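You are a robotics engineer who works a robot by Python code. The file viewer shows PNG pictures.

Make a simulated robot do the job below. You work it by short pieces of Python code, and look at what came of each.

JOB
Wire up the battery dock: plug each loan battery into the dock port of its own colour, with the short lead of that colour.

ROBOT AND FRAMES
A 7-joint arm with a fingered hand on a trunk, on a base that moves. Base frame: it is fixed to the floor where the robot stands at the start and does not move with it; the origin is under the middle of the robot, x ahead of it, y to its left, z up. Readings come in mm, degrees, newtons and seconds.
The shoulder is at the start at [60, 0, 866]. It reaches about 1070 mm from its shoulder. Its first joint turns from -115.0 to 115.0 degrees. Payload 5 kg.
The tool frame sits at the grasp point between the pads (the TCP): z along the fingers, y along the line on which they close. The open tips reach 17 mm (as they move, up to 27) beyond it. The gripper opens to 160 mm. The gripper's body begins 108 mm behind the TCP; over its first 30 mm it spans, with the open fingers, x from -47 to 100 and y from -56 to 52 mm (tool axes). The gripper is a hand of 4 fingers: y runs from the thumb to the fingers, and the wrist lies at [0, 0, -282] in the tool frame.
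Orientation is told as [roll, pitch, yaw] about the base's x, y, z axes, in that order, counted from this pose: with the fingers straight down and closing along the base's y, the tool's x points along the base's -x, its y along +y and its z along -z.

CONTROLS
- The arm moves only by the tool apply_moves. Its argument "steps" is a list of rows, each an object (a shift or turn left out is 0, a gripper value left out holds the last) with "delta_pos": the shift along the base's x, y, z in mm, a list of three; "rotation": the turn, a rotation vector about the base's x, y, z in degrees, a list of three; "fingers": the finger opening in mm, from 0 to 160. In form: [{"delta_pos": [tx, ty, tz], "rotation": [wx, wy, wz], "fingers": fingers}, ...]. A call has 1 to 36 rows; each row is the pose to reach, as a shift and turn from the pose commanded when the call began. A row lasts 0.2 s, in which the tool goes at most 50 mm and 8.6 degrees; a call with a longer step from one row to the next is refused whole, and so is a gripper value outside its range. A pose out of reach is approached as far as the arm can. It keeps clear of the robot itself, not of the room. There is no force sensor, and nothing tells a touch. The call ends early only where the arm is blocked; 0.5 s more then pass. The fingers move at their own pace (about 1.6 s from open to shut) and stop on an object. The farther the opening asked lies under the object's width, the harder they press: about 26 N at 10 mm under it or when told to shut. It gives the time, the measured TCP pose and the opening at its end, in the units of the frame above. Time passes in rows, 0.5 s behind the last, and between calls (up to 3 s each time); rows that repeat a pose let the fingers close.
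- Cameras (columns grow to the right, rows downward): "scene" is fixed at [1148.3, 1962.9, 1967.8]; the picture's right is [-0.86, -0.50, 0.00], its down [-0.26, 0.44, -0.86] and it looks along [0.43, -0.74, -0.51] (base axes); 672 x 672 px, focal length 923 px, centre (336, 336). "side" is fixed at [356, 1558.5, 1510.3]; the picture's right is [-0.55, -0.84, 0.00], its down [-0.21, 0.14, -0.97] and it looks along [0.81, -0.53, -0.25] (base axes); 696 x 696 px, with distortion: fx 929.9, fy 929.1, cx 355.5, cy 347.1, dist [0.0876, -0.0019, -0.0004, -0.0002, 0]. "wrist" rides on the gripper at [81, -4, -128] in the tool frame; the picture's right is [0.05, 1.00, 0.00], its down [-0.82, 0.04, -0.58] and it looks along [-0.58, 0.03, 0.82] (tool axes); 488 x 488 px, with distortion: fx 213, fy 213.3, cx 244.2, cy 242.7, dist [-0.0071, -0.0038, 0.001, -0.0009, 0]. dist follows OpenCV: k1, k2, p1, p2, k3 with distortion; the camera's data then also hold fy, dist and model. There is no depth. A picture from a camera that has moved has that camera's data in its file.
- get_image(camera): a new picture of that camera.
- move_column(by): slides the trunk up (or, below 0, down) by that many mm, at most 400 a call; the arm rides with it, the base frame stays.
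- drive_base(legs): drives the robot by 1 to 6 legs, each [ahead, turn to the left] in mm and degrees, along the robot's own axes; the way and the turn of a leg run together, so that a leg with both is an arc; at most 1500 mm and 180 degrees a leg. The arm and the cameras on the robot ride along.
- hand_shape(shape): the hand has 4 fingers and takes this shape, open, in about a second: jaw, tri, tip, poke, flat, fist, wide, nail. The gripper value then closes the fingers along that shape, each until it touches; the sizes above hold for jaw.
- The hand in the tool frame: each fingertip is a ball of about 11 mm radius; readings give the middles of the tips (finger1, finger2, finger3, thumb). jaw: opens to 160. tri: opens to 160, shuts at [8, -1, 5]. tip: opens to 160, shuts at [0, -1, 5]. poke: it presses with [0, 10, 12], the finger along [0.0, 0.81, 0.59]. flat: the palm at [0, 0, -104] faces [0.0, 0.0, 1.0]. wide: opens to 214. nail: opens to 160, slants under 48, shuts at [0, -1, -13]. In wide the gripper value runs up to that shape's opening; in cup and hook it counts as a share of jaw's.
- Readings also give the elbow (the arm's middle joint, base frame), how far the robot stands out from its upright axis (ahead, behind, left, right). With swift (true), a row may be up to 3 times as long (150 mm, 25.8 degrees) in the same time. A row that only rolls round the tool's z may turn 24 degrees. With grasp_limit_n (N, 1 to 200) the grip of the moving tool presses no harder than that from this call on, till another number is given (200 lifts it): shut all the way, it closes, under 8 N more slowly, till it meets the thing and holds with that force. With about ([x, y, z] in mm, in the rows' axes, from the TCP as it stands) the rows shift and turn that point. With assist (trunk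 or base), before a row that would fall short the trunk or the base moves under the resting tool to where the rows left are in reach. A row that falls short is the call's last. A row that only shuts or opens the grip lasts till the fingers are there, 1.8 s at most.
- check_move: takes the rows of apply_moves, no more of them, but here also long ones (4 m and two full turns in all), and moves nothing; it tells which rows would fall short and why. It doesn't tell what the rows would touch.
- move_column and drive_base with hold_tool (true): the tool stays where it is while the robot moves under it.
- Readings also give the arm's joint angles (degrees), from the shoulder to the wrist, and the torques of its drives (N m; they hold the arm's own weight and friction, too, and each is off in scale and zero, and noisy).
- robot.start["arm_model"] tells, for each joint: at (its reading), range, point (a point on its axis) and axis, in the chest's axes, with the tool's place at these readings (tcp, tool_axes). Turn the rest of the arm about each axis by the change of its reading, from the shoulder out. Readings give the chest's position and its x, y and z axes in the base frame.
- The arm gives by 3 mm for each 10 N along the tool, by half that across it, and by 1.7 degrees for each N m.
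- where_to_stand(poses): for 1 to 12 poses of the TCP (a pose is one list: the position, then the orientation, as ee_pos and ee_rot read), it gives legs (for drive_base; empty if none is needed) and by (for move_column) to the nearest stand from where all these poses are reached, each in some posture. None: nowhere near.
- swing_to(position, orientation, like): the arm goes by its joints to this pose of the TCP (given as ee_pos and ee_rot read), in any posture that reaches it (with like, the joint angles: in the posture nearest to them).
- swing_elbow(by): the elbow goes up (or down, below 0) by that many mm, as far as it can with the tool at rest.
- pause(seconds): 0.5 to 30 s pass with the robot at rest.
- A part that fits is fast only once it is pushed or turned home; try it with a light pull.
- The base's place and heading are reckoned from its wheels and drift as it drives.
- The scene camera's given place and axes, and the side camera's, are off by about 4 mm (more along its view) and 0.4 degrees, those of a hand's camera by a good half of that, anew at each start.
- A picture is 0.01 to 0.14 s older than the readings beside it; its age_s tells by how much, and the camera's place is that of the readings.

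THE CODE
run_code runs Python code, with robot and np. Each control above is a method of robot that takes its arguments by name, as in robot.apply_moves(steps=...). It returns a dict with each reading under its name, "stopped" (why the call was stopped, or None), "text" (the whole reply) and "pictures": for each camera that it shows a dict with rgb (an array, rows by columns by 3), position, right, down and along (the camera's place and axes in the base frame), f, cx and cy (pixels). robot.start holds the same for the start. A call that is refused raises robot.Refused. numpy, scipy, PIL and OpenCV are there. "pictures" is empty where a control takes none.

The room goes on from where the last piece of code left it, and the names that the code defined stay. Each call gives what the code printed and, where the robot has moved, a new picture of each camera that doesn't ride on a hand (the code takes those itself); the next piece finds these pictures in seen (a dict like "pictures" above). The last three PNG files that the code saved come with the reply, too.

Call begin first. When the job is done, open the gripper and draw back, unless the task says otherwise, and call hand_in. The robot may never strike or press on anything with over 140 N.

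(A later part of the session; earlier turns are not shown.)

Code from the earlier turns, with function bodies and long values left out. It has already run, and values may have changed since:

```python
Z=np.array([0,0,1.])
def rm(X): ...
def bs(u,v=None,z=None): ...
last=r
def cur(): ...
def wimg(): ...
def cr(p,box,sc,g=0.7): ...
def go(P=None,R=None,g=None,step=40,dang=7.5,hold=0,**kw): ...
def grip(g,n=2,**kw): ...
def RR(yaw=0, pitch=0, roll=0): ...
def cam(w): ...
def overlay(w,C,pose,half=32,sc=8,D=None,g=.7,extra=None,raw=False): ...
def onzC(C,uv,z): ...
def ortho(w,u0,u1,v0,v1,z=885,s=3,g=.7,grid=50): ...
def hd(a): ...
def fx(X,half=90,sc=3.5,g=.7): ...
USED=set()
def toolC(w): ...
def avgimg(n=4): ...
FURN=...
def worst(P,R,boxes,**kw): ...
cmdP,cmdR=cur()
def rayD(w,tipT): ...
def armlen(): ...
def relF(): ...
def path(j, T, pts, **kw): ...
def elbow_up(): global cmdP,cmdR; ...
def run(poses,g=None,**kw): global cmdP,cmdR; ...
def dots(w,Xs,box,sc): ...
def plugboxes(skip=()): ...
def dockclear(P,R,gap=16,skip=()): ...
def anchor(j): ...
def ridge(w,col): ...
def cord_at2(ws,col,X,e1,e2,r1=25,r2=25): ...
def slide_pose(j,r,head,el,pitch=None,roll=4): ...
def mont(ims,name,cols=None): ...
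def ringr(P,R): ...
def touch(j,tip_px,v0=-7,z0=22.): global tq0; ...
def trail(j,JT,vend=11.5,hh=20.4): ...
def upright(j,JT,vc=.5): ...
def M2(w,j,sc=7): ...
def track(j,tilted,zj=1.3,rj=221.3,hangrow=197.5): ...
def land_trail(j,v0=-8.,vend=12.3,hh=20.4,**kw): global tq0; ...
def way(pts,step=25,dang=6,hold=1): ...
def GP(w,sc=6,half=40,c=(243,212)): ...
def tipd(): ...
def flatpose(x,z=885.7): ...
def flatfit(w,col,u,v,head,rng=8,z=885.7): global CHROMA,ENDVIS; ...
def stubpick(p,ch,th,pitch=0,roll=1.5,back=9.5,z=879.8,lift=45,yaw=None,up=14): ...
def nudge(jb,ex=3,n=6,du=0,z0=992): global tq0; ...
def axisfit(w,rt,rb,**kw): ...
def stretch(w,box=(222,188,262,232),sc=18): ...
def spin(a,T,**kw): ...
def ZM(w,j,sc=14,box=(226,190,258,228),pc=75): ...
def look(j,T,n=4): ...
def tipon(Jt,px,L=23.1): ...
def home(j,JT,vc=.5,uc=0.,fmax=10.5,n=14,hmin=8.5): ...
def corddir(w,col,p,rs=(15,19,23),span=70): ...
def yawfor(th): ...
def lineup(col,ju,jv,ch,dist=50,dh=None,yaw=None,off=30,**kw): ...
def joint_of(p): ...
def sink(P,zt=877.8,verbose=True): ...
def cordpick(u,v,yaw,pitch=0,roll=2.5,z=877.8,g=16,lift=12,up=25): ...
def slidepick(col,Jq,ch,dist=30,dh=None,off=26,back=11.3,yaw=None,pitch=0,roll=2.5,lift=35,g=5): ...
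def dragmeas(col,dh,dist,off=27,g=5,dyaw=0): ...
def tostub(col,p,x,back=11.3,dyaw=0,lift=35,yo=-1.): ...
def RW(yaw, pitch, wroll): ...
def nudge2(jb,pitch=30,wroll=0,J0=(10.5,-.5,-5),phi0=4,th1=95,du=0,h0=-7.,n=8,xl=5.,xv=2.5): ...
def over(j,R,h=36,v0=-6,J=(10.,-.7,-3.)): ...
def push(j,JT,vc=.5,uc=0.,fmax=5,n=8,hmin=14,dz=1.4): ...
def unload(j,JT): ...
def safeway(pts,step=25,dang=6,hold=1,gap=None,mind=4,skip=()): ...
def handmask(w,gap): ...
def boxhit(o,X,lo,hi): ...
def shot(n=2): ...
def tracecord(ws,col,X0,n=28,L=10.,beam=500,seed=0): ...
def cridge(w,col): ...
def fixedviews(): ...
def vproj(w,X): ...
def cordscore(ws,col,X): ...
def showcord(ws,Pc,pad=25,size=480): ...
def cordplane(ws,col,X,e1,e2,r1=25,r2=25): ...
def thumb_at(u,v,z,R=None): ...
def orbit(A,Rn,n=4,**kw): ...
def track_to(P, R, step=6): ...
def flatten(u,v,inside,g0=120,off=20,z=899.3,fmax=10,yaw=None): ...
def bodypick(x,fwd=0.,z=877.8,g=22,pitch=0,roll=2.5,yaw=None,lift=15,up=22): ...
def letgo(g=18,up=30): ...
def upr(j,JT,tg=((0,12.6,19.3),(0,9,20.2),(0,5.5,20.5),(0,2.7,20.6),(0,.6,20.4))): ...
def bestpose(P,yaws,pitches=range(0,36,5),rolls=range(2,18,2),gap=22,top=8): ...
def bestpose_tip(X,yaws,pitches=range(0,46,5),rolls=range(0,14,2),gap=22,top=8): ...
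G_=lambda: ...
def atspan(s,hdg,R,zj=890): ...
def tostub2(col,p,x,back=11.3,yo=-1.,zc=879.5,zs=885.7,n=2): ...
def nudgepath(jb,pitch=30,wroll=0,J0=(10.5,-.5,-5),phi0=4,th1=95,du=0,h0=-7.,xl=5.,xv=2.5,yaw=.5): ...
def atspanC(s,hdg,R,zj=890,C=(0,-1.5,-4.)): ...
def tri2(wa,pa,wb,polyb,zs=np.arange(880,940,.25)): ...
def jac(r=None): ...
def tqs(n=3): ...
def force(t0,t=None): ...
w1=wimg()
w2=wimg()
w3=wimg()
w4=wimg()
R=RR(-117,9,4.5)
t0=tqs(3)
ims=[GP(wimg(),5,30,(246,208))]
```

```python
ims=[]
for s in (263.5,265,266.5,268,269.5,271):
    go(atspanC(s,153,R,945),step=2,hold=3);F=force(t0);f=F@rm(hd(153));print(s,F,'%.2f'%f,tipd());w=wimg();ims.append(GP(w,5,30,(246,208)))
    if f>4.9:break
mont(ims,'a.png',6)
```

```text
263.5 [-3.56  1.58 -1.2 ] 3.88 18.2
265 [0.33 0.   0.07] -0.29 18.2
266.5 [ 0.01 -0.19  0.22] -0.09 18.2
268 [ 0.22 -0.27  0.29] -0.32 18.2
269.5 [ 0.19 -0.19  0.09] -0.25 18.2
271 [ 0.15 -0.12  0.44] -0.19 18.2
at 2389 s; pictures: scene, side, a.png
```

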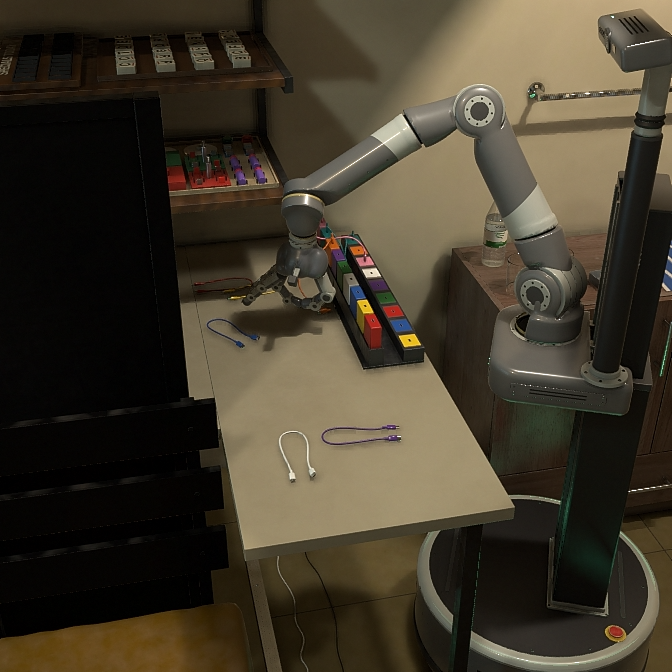

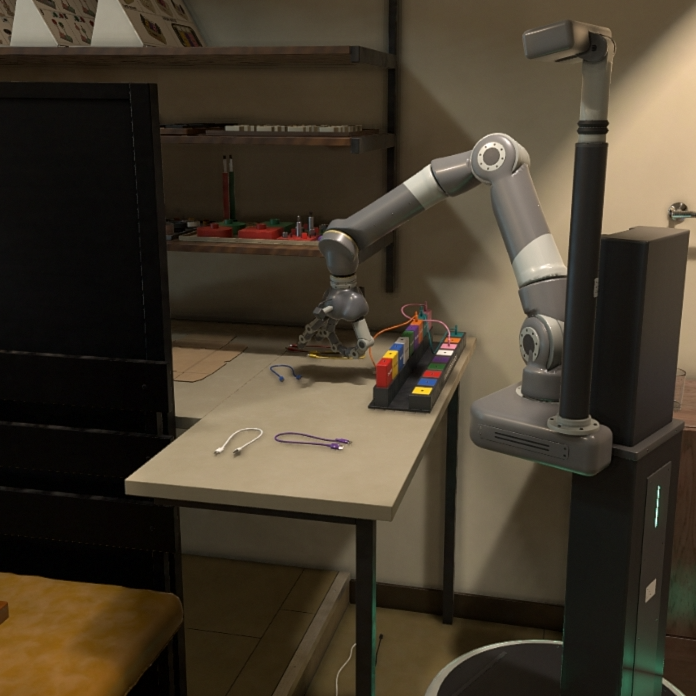

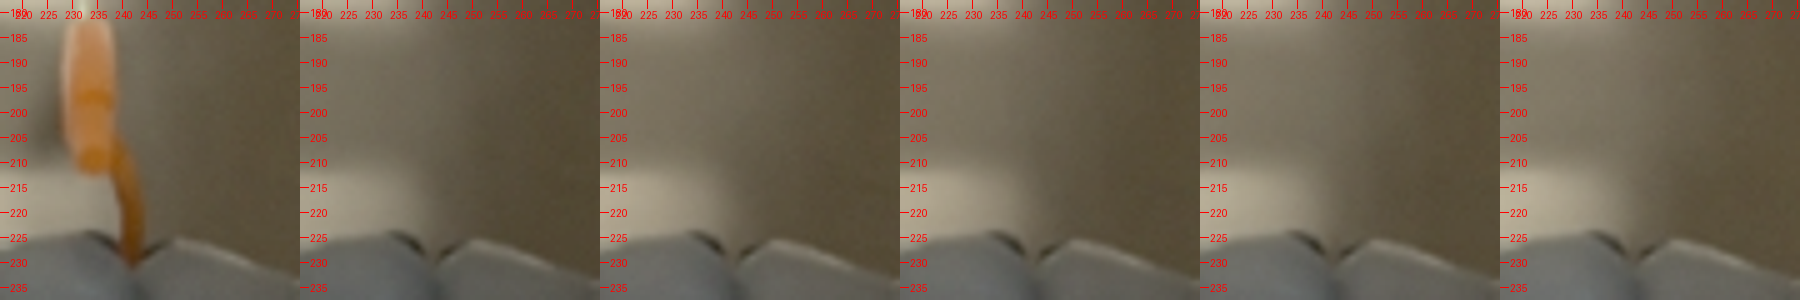

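```python
grip(18,3,grasp_limit_n=200)
R=RR(-112,20,4.5);go(bs(1150,1830,990),R,step=15,hold=2);go(bs(1200,1815,985),RR(-112,25,4.5),step=15,hold=2);w=shot(3)
mont([cr(w,(94,60,394,360),3.2,.7),ortho(w,1130,1400,1680,1900,z=886,s=3.6)],'a.png')
```

```text
at 2393 s; pictures: scene, side, a.png
```

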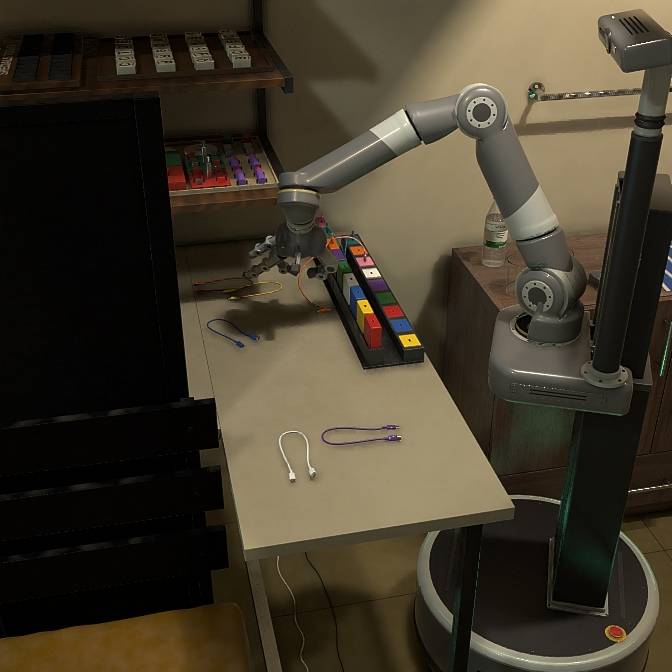

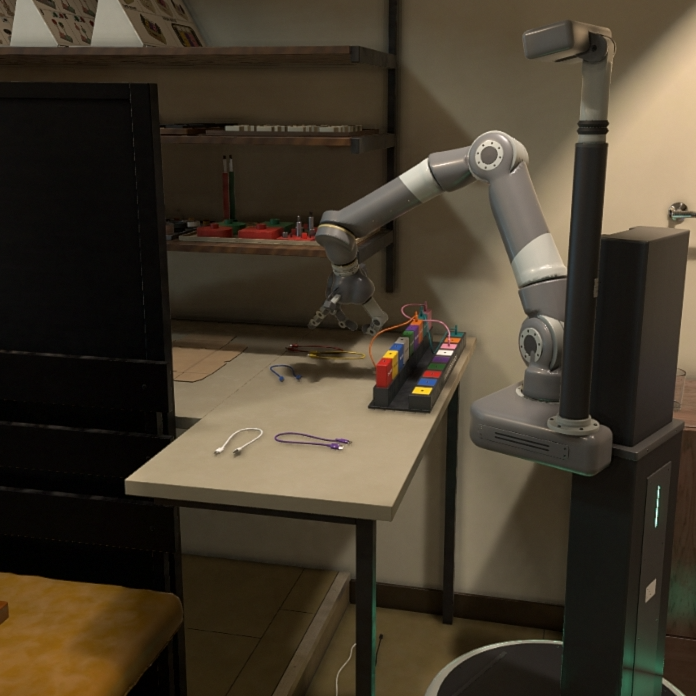

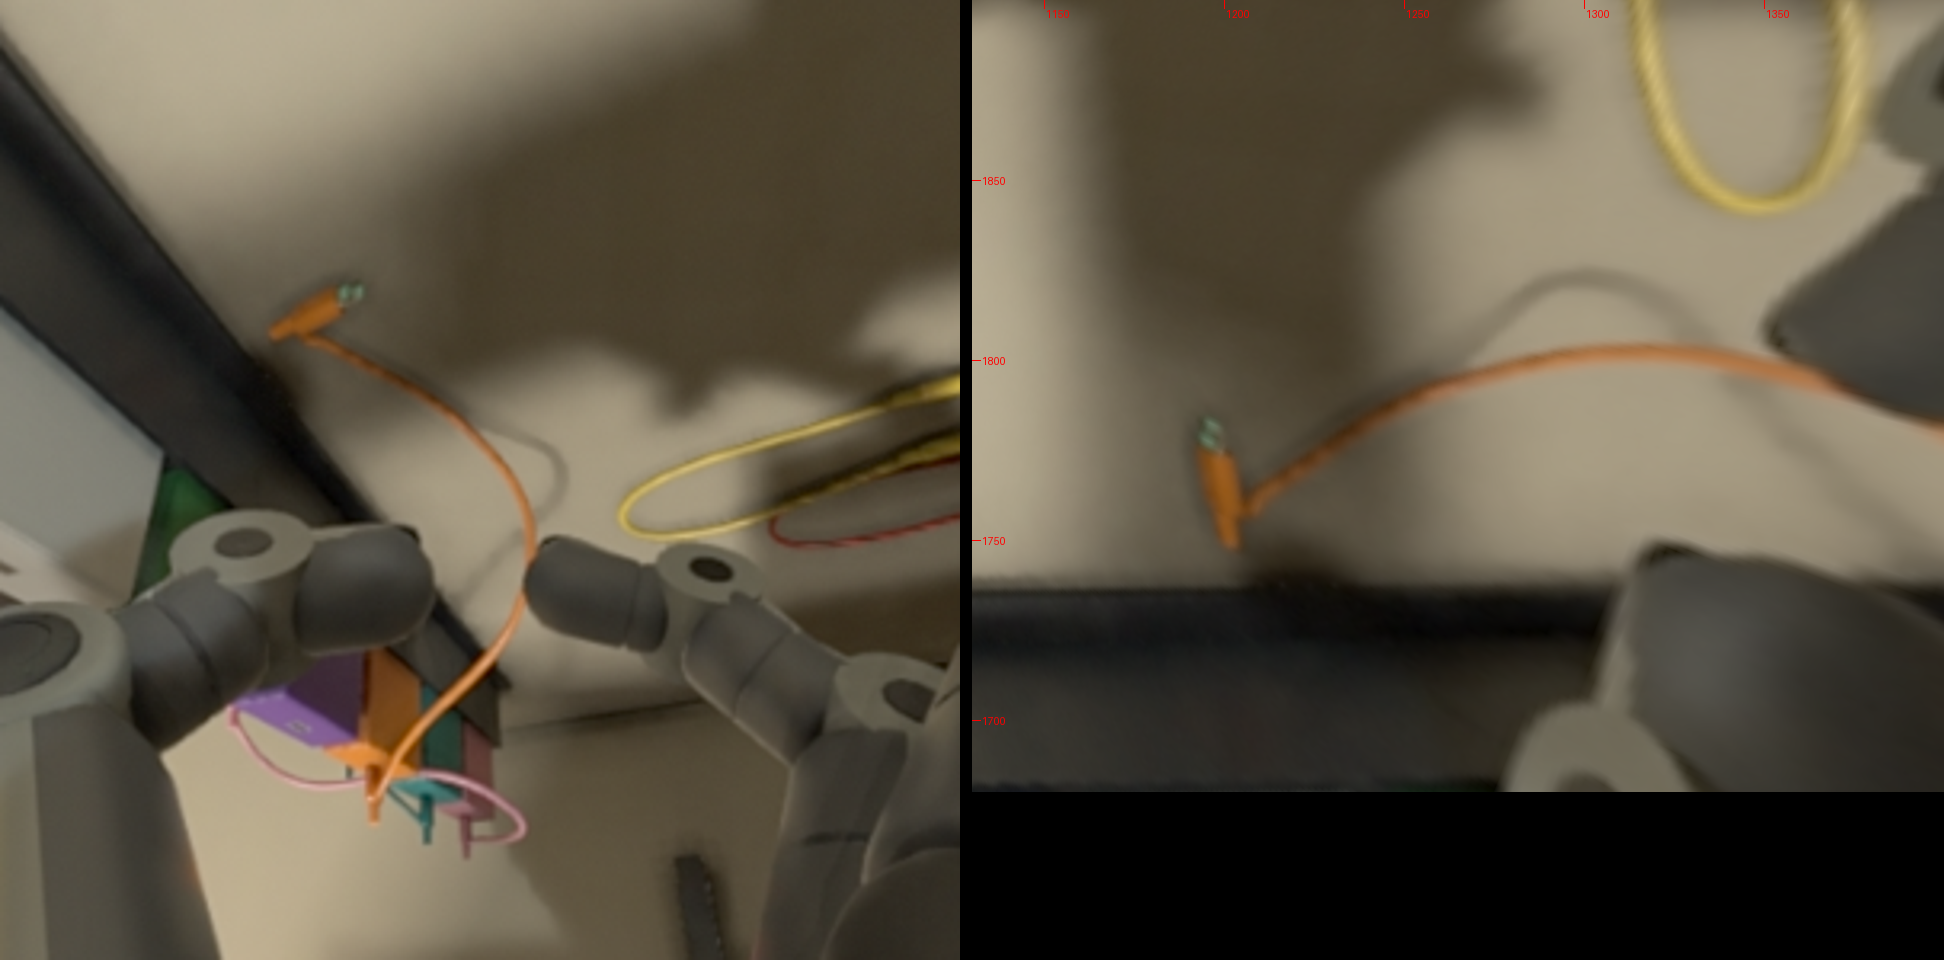

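```python
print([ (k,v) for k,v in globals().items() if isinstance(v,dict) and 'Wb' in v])
P=bs(1199,1765,880)
for o in bestpose(P,[-180,-175,-170,-165],pitches=range(0,21,4),rolls=(3,5,7,9),gap=20): print(o)
R=RR(-170,8,7)
print(dockclear(P+Z*30,R,20),dockclear(P+Z*90,R,20))
safeway([(bs(1160,1800,1000),RR(-140,15,7)),(bs(1180,1775,985),R),(bs(1197,1768,945),R)],hold=2);w=shot(3);print(last['joint angles'])
mont([cr(w,(94,60,394,360),3.2,.7),GP(w,10,45,(243,200))],'a.png')
```

```text
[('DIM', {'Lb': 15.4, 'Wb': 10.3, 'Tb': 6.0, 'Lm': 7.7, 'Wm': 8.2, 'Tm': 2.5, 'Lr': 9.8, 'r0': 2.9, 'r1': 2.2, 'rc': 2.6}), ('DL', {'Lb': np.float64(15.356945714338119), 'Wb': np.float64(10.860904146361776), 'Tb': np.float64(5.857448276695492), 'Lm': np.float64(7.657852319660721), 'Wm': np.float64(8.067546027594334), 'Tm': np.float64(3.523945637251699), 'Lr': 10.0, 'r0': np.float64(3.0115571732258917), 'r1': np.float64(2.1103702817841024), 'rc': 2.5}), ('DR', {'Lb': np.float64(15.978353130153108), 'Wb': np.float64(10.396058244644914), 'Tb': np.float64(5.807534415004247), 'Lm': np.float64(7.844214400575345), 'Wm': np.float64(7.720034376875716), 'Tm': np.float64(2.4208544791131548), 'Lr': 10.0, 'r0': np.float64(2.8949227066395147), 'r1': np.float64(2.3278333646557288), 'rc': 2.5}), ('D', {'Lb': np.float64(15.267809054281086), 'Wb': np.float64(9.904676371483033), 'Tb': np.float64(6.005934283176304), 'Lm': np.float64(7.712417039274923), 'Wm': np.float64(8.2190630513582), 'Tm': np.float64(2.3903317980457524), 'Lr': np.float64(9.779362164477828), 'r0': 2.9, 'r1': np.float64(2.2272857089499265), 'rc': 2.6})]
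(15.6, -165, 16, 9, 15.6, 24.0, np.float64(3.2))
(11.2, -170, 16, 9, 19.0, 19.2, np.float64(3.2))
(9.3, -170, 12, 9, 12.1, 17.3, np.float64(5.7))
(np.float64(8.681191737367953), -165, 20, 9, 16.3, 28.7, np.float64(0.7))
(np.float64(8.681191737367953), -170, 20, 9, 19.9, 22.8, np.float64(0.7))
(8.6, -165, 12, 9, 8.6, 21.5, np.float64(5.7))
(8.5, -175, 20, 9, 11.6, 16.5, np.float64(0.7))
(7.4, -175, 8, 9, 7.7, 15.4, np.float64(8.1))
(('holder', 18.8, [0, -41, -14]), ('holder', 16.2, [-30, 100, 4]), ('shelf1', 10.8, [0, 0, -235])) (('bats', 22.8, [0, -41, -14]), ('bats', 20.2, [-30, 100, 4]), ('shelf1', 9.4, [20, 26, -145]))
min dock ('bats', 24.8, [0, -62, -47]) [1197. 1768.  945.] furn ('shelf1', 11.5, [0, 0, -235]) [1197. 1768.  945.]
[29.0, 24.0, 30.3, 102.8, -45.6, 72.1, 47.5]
at 2396 s; pictures: scene, side, a.png
```

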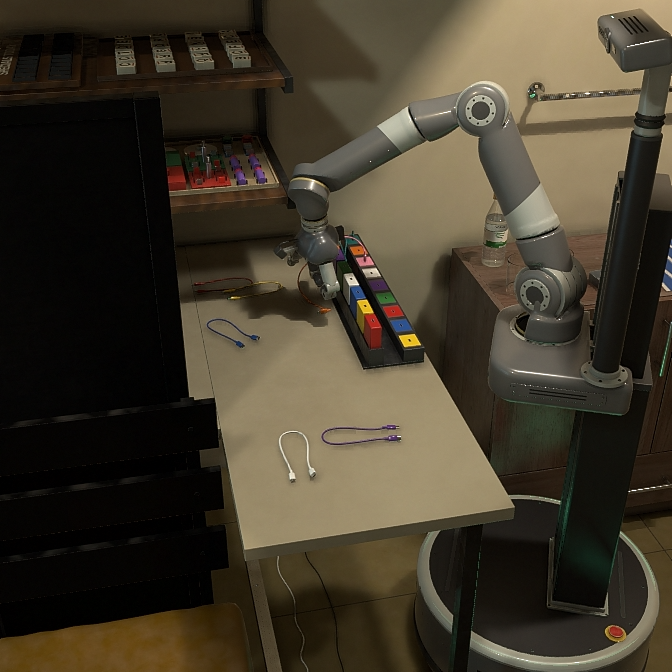

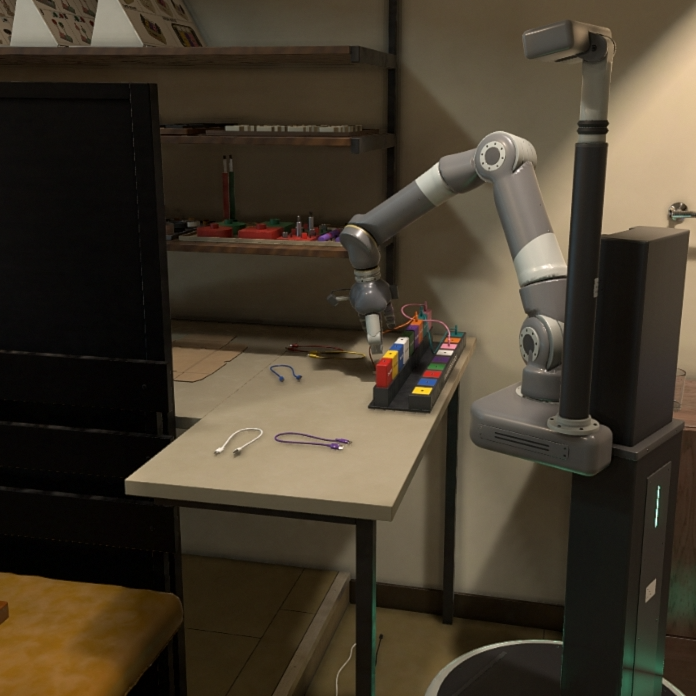

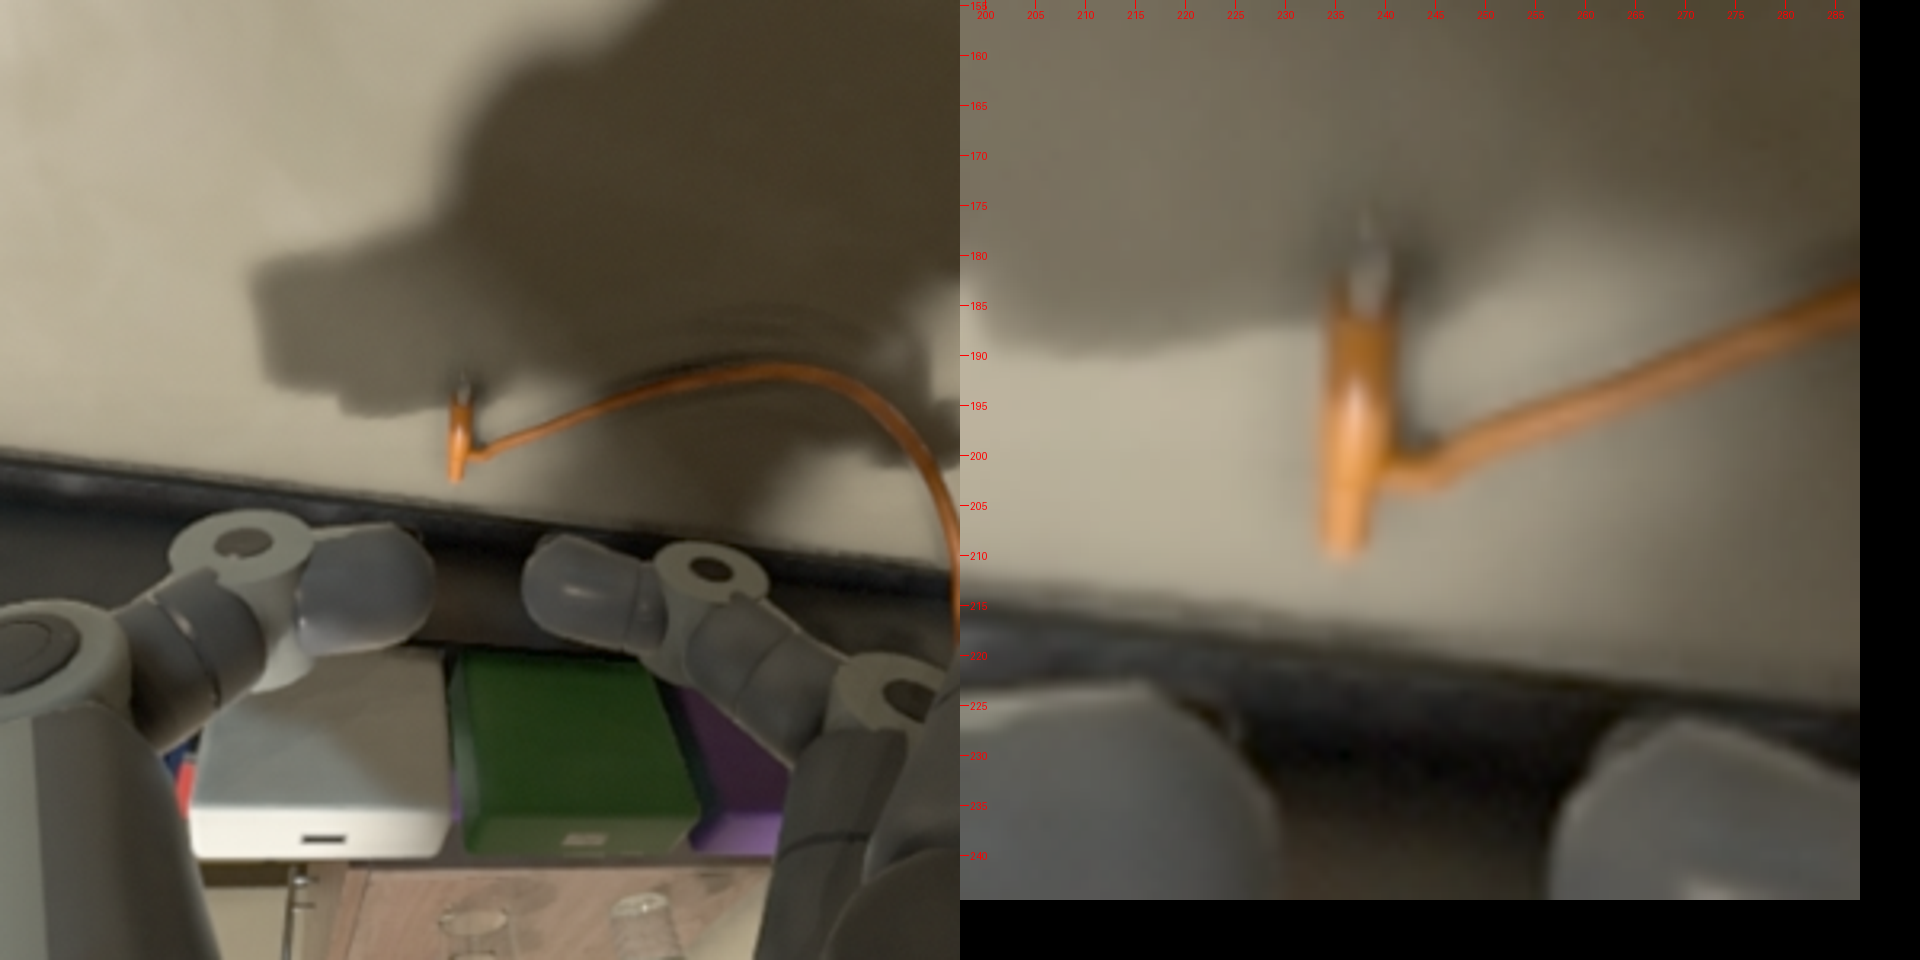

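```python
Xf=onzC(cam(w),(238,186.5),892);Xj=onzC(cam(w),(236.3,201.5),888.5);print(rm(Xf),rm(Xj))
mid=(Xf*.6+Xj*.4);R=RR(-170,10,7);off=cmdP-toolC(w)[0]
Pg=mid.copy();Pg[2]=889.7;Pg=Pg-R@np.array([0,-1,-3.3])+off*[1,1,0]
print(rm(Pg),dockclear(Pg,R,14))
go(Pg+Z*18,R,g=14,step=8,hold=1);w0=shot(1)
go(Pg,step=4,hold=2);w1=shot(1);print(rm(toolC(w1)[0]),rm(cur()[0]))
mont([GP(w0,8),GP(w1,8)],'a.png')
```

```text
[1196.79 1776.33  892.  ] [1199.41 1759.12  888.5 ]
[1199.13 1768.32  886.59] (('desk', -1.8, [0, -25, -2]), ('desk', -4.5, [30, 100, 4]), ('shelf1', 11.4, [0, 0, -262]))
[1199.74 1768.19  886.27] [1200.15 1769.09  886.6 ]
at 2399 s; pictures: scene, side, a.png
```

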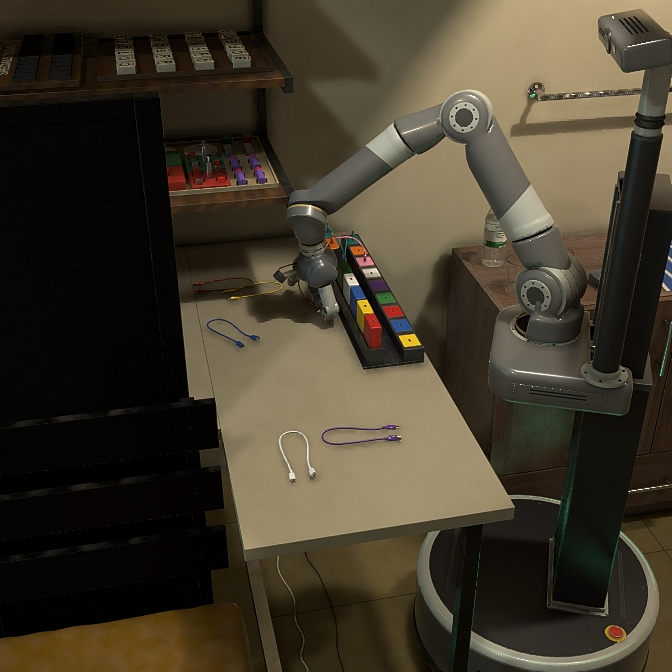

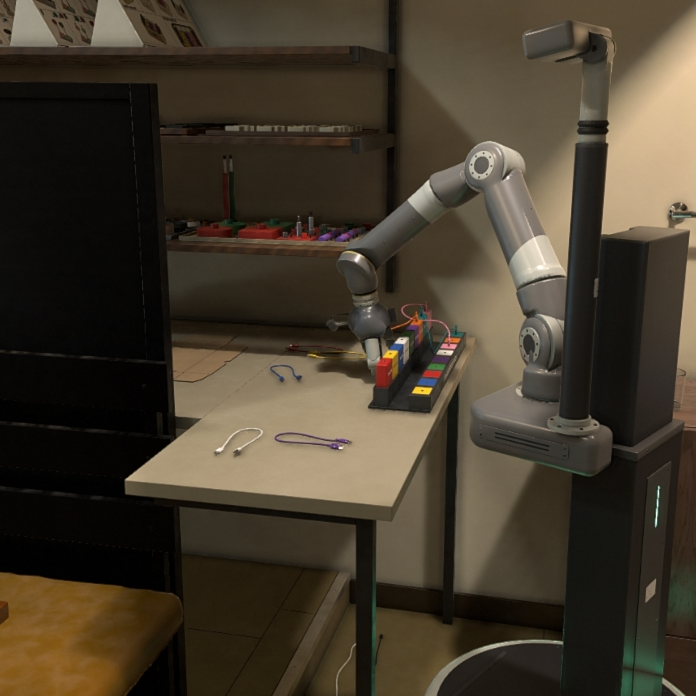

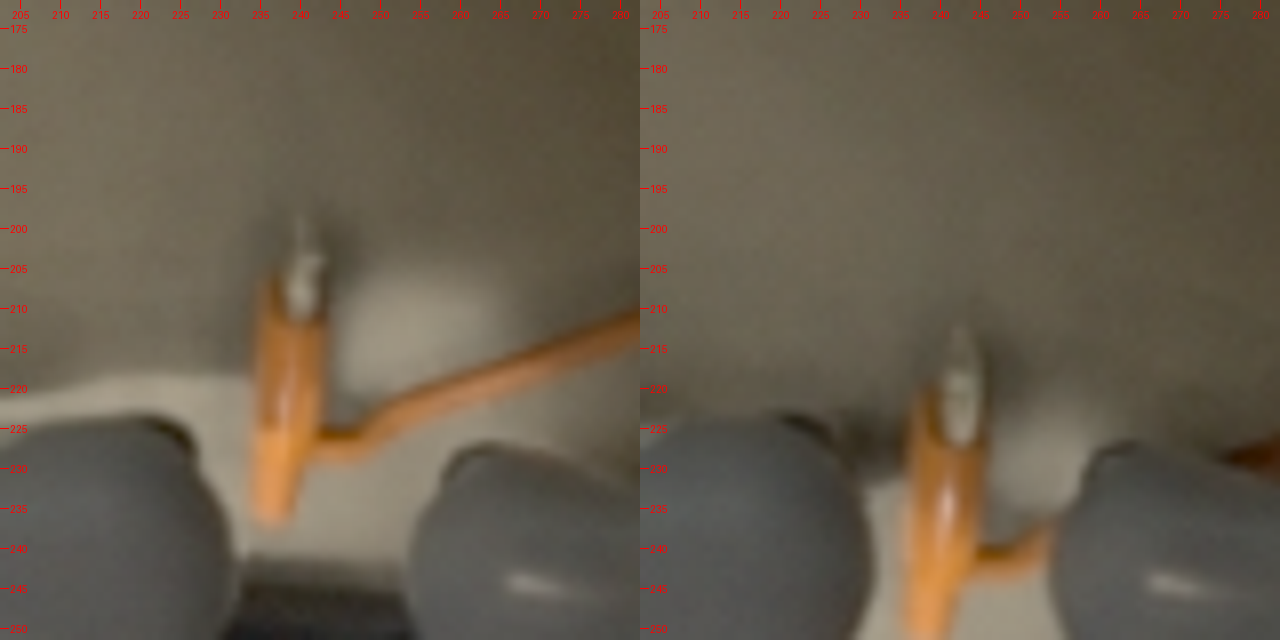

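```python
grip(0,4,grasp_limit_n=4);print(tipd());ims=[GP(wimg(),6)]
go(cmdP+Z*14,step=5,hold=1);ims.append(GP(wimg(),6))
R2=RR(-120,5,4)
safeway([(bs(1175,1790,925),RR(-160,8,7)),(bs(1160,1825,930),R2),(bs(1175,1828,905),R2)],step=10,hold=2,mind=2);w=shot(2);ims.append(GP(w,6));print(tipd())
mont(ims+[cr(w,(94,100,394,400),1.6,.7)],'a.png')
```

```text
21.700000000000003
min dock ('holder', 26.8, [0, -47, -30]) [1194.31 1772.66  905.48] furn ('shelf1', 13.5, [0, 0, -235]) [1194.31 1772.66  905.48]
22.6
at 2406 s; pictures: scene, side, a.png
```

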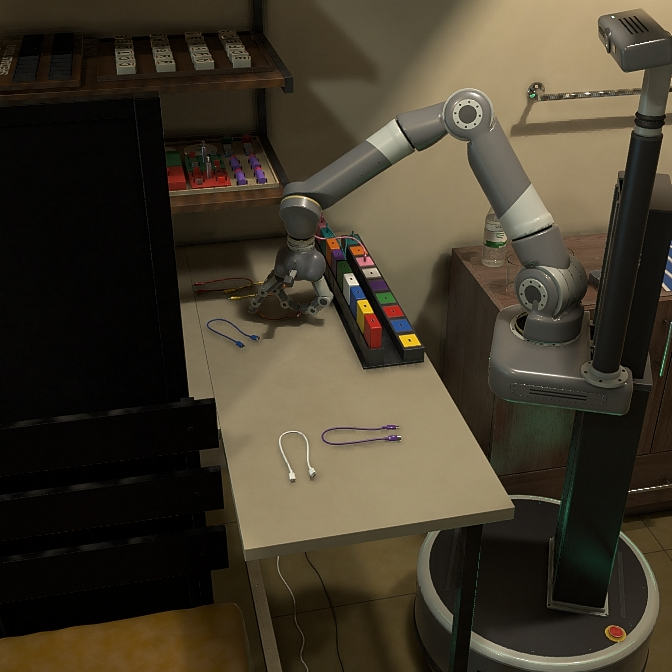

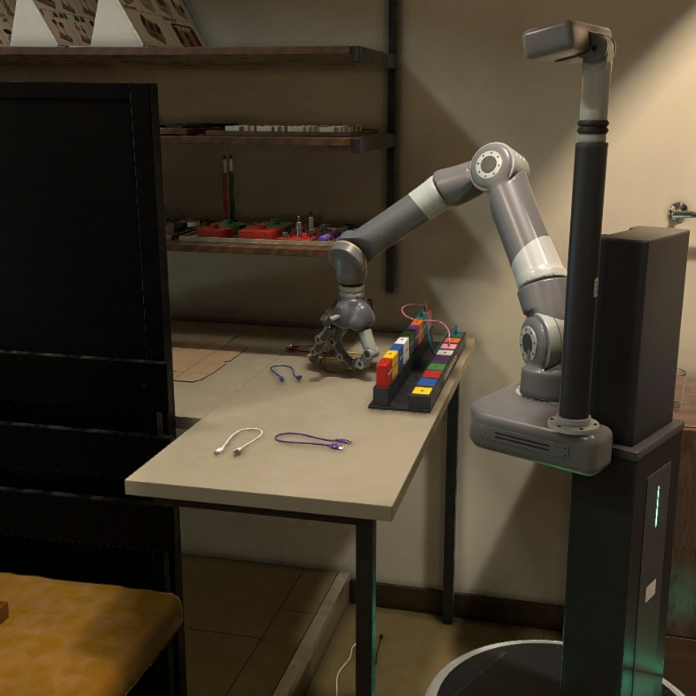

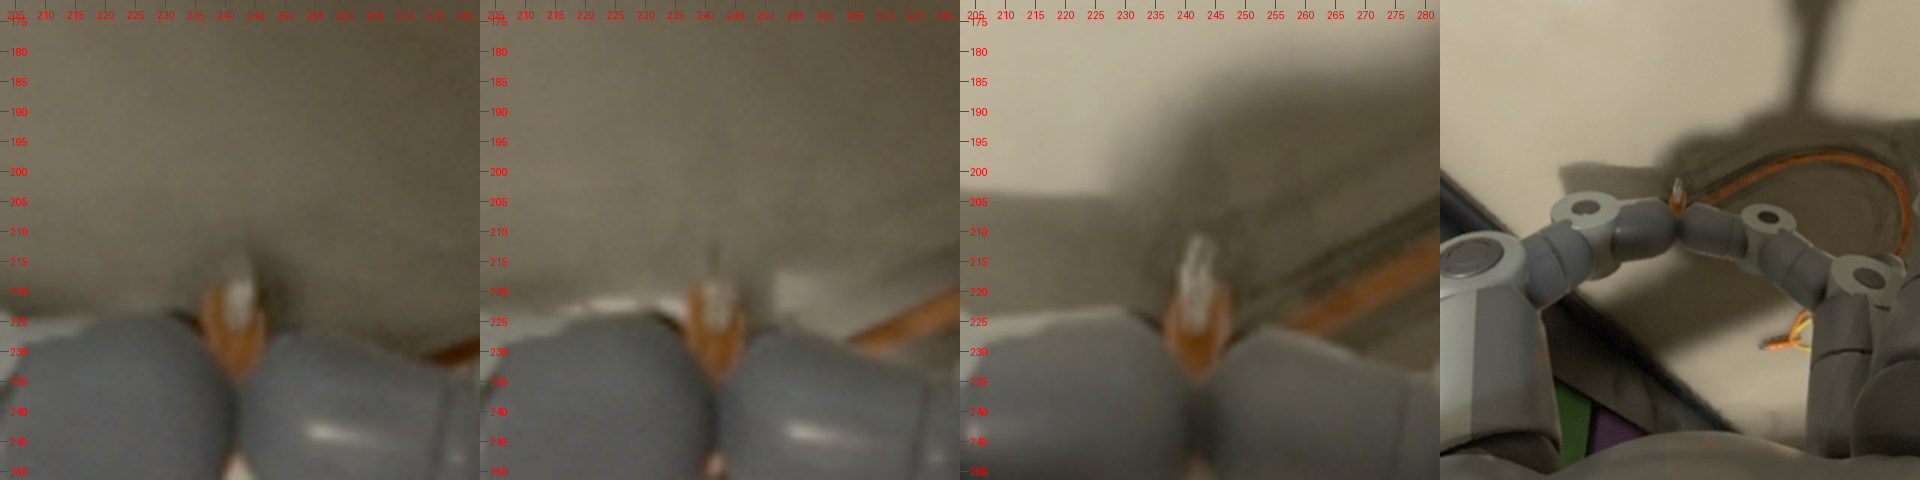

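```python
USED.discard(15)
ims=[cr(w,(0,0,488,488),2,.7)]+fx(bs(1280,1790,930),half=80,sc=6)
mont(ims,'a.png')
```

```text
at 2406 s; pictures: a.png
```

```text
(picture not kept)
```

```python
safeway([(bs(1140,1835,960),R2),(bs(1020,1850,1040),R2),(bs(1020,1850,1200),RR(-110,0,3))],step=20,hold=6)
w=wimg();print(tipd())
mont([cr(w,(94,100,394,400),2.4,.7)]+fx(bs(1050,1850,1050),half=130,sc=2.6),'a.png')
```

```text
min dock ('bats', 39.1, [0, -61, -47]) [1166.25 1829.75  918.75] furn ('shelf1', 29.6, [0, 0, -235]) [1166.25 1829.75  918.75]
22.6
at 2412 s; pictures: scene, side, a.png
```

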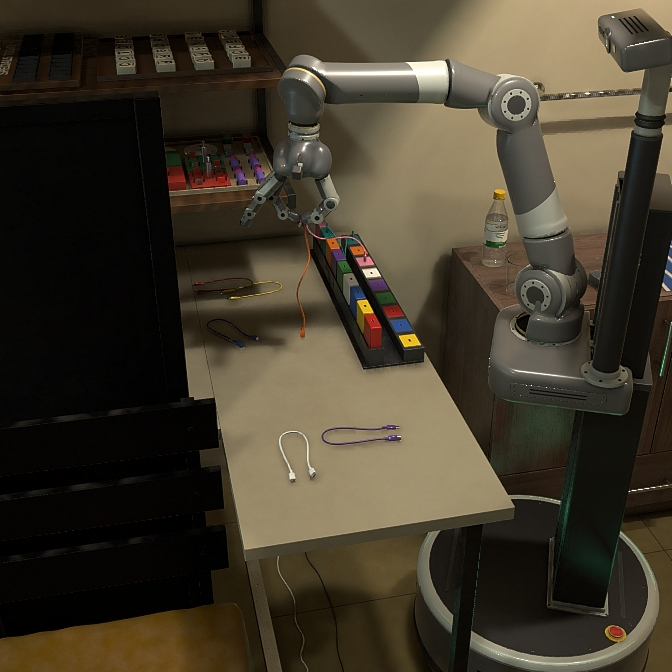

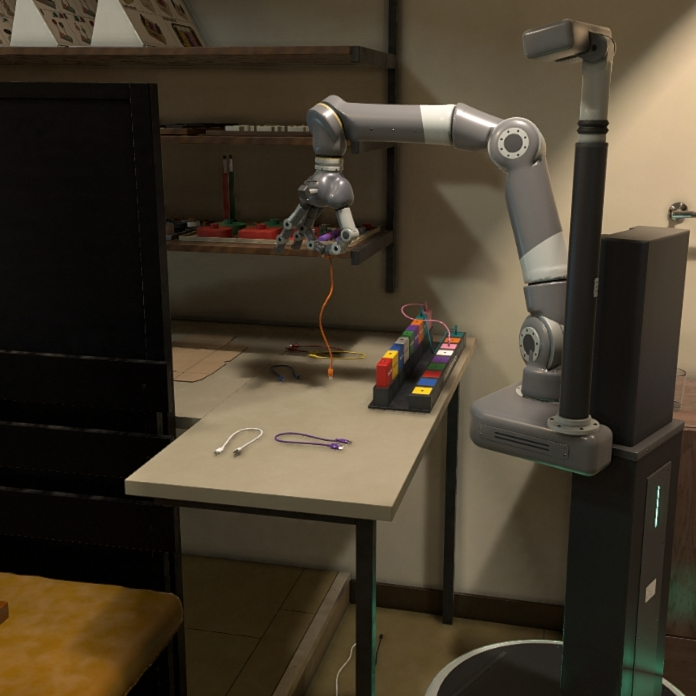

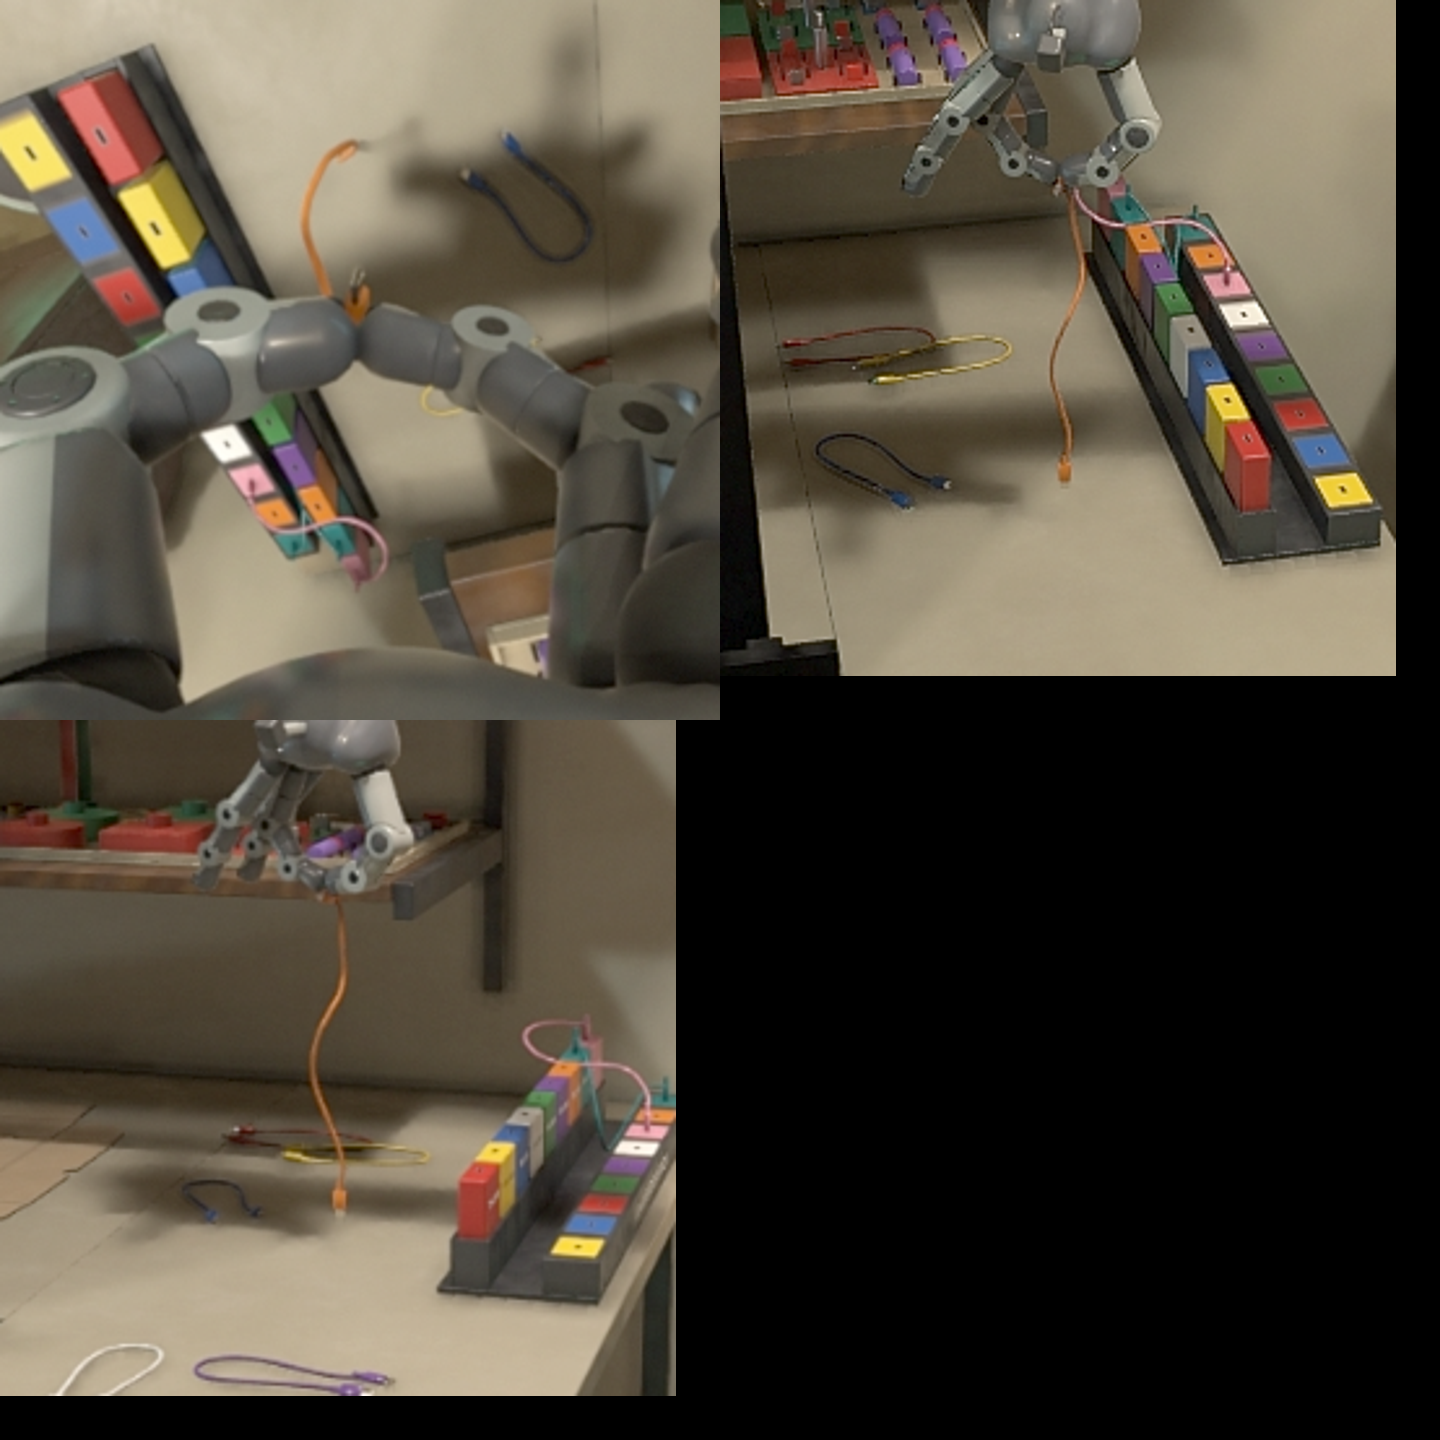

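```python
R=RR(-90,0,4)
pts=[(bs(1080,1850,1200),R),(bs(1080,1850,1178),R)]+[(bs(1080-262*np.sin(a),1850,900+272*np.cos(a)),R) for a in np.radians([10,22,35,50,65,78,88])]
safeway(pts,step=20,hold=2)
go(bs(816,1850,892),step=4,hold=1);ims=[GP(wimg(),5,30,(243,225))]
P0=cmdP.copy();t0=tqs(2)
for dv,z in ((0,885.5),(2,884.6),(4.5,883.2),(7,881.5),(9,879.5)):
    go(bs(816,1850-dv,z),step=2,hold=1);print(force(t0),tipd());ims.append(GP(wimg(),5,30,(243,225)))
mont(ims,'a.png')
```

```text
min dock ('bats', 114.8, [-20, -26, -125]) [ 818.16 1850.    909.49] furn ('shelf1', 81.1, [-52, 0, -137]) [1080. 1850. 1178.]
[ 0.12 -0.7  -5.12] 22.2
[-1.   -2.87 -4.39] 22.5
[-0.5   0.1  -7.66] 22.5
[ 0.35  0.48 -5.45] 22.0
[ 0.92 -0.57 -6.94] 19.5
at 2426 s; pictures: scene, side, a.png
```

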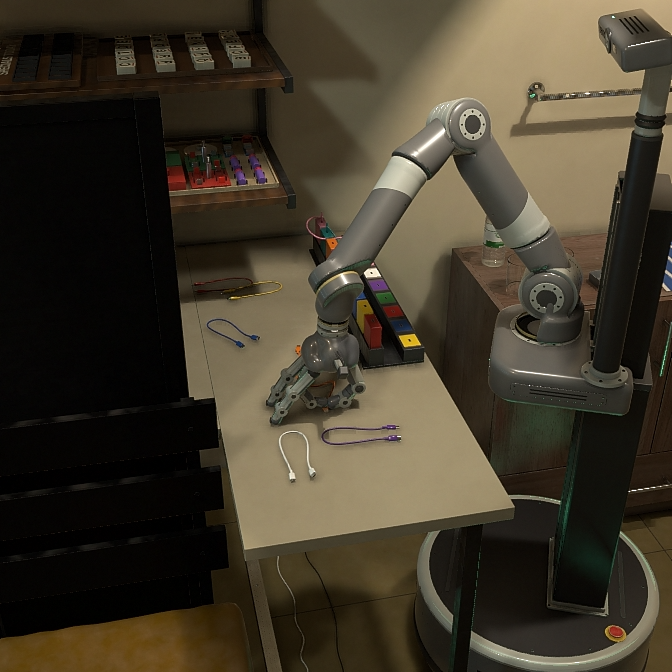

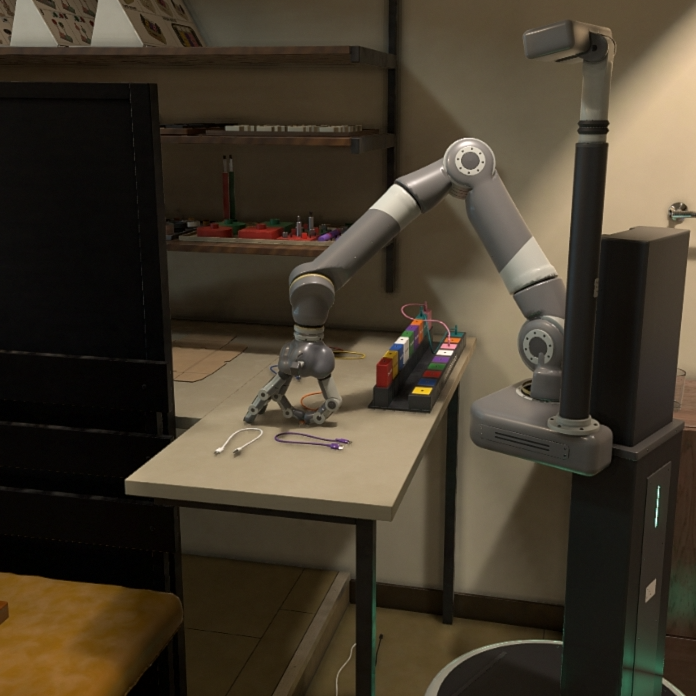

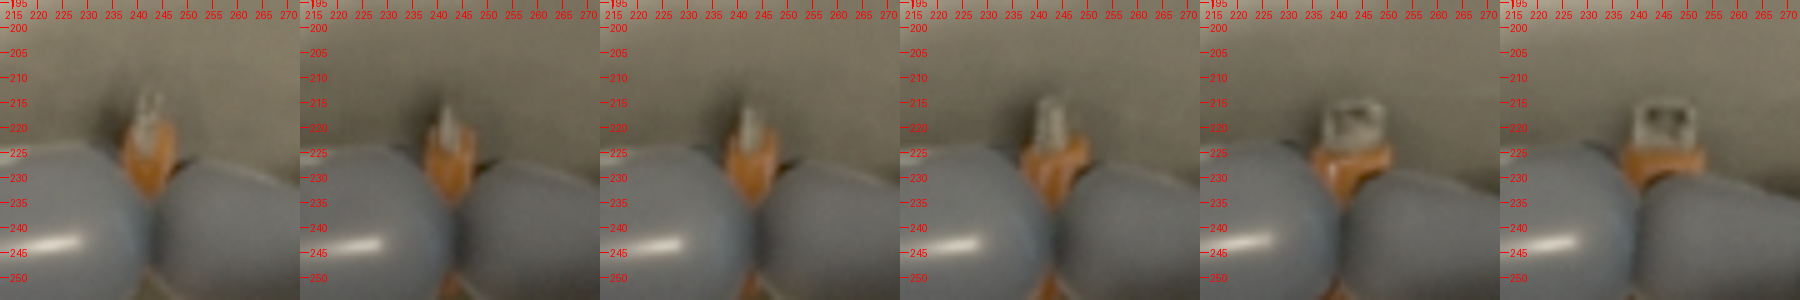

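```python
go(cmdP+Z*4,step=3,hold=1);grip(20,3,grasp_limit_n=200);go(cmdP+Z*16,step=6,hold=2);w=avgimg(3)
p,x=flatfit(w,'orange',813,1843,180)
mont([overlay(w,cam(w),p,half=40,sc=8),cr(w,(94,100,394,400),2.4,.7)],'a.png')
```

```text
coarse 0.93 [ 805.2  1843.42  885.7 ] 175.0
flat [ 804.88 1843.09  174.78] 53.1
at 2430 s; pictures: scene, side, a.png
```

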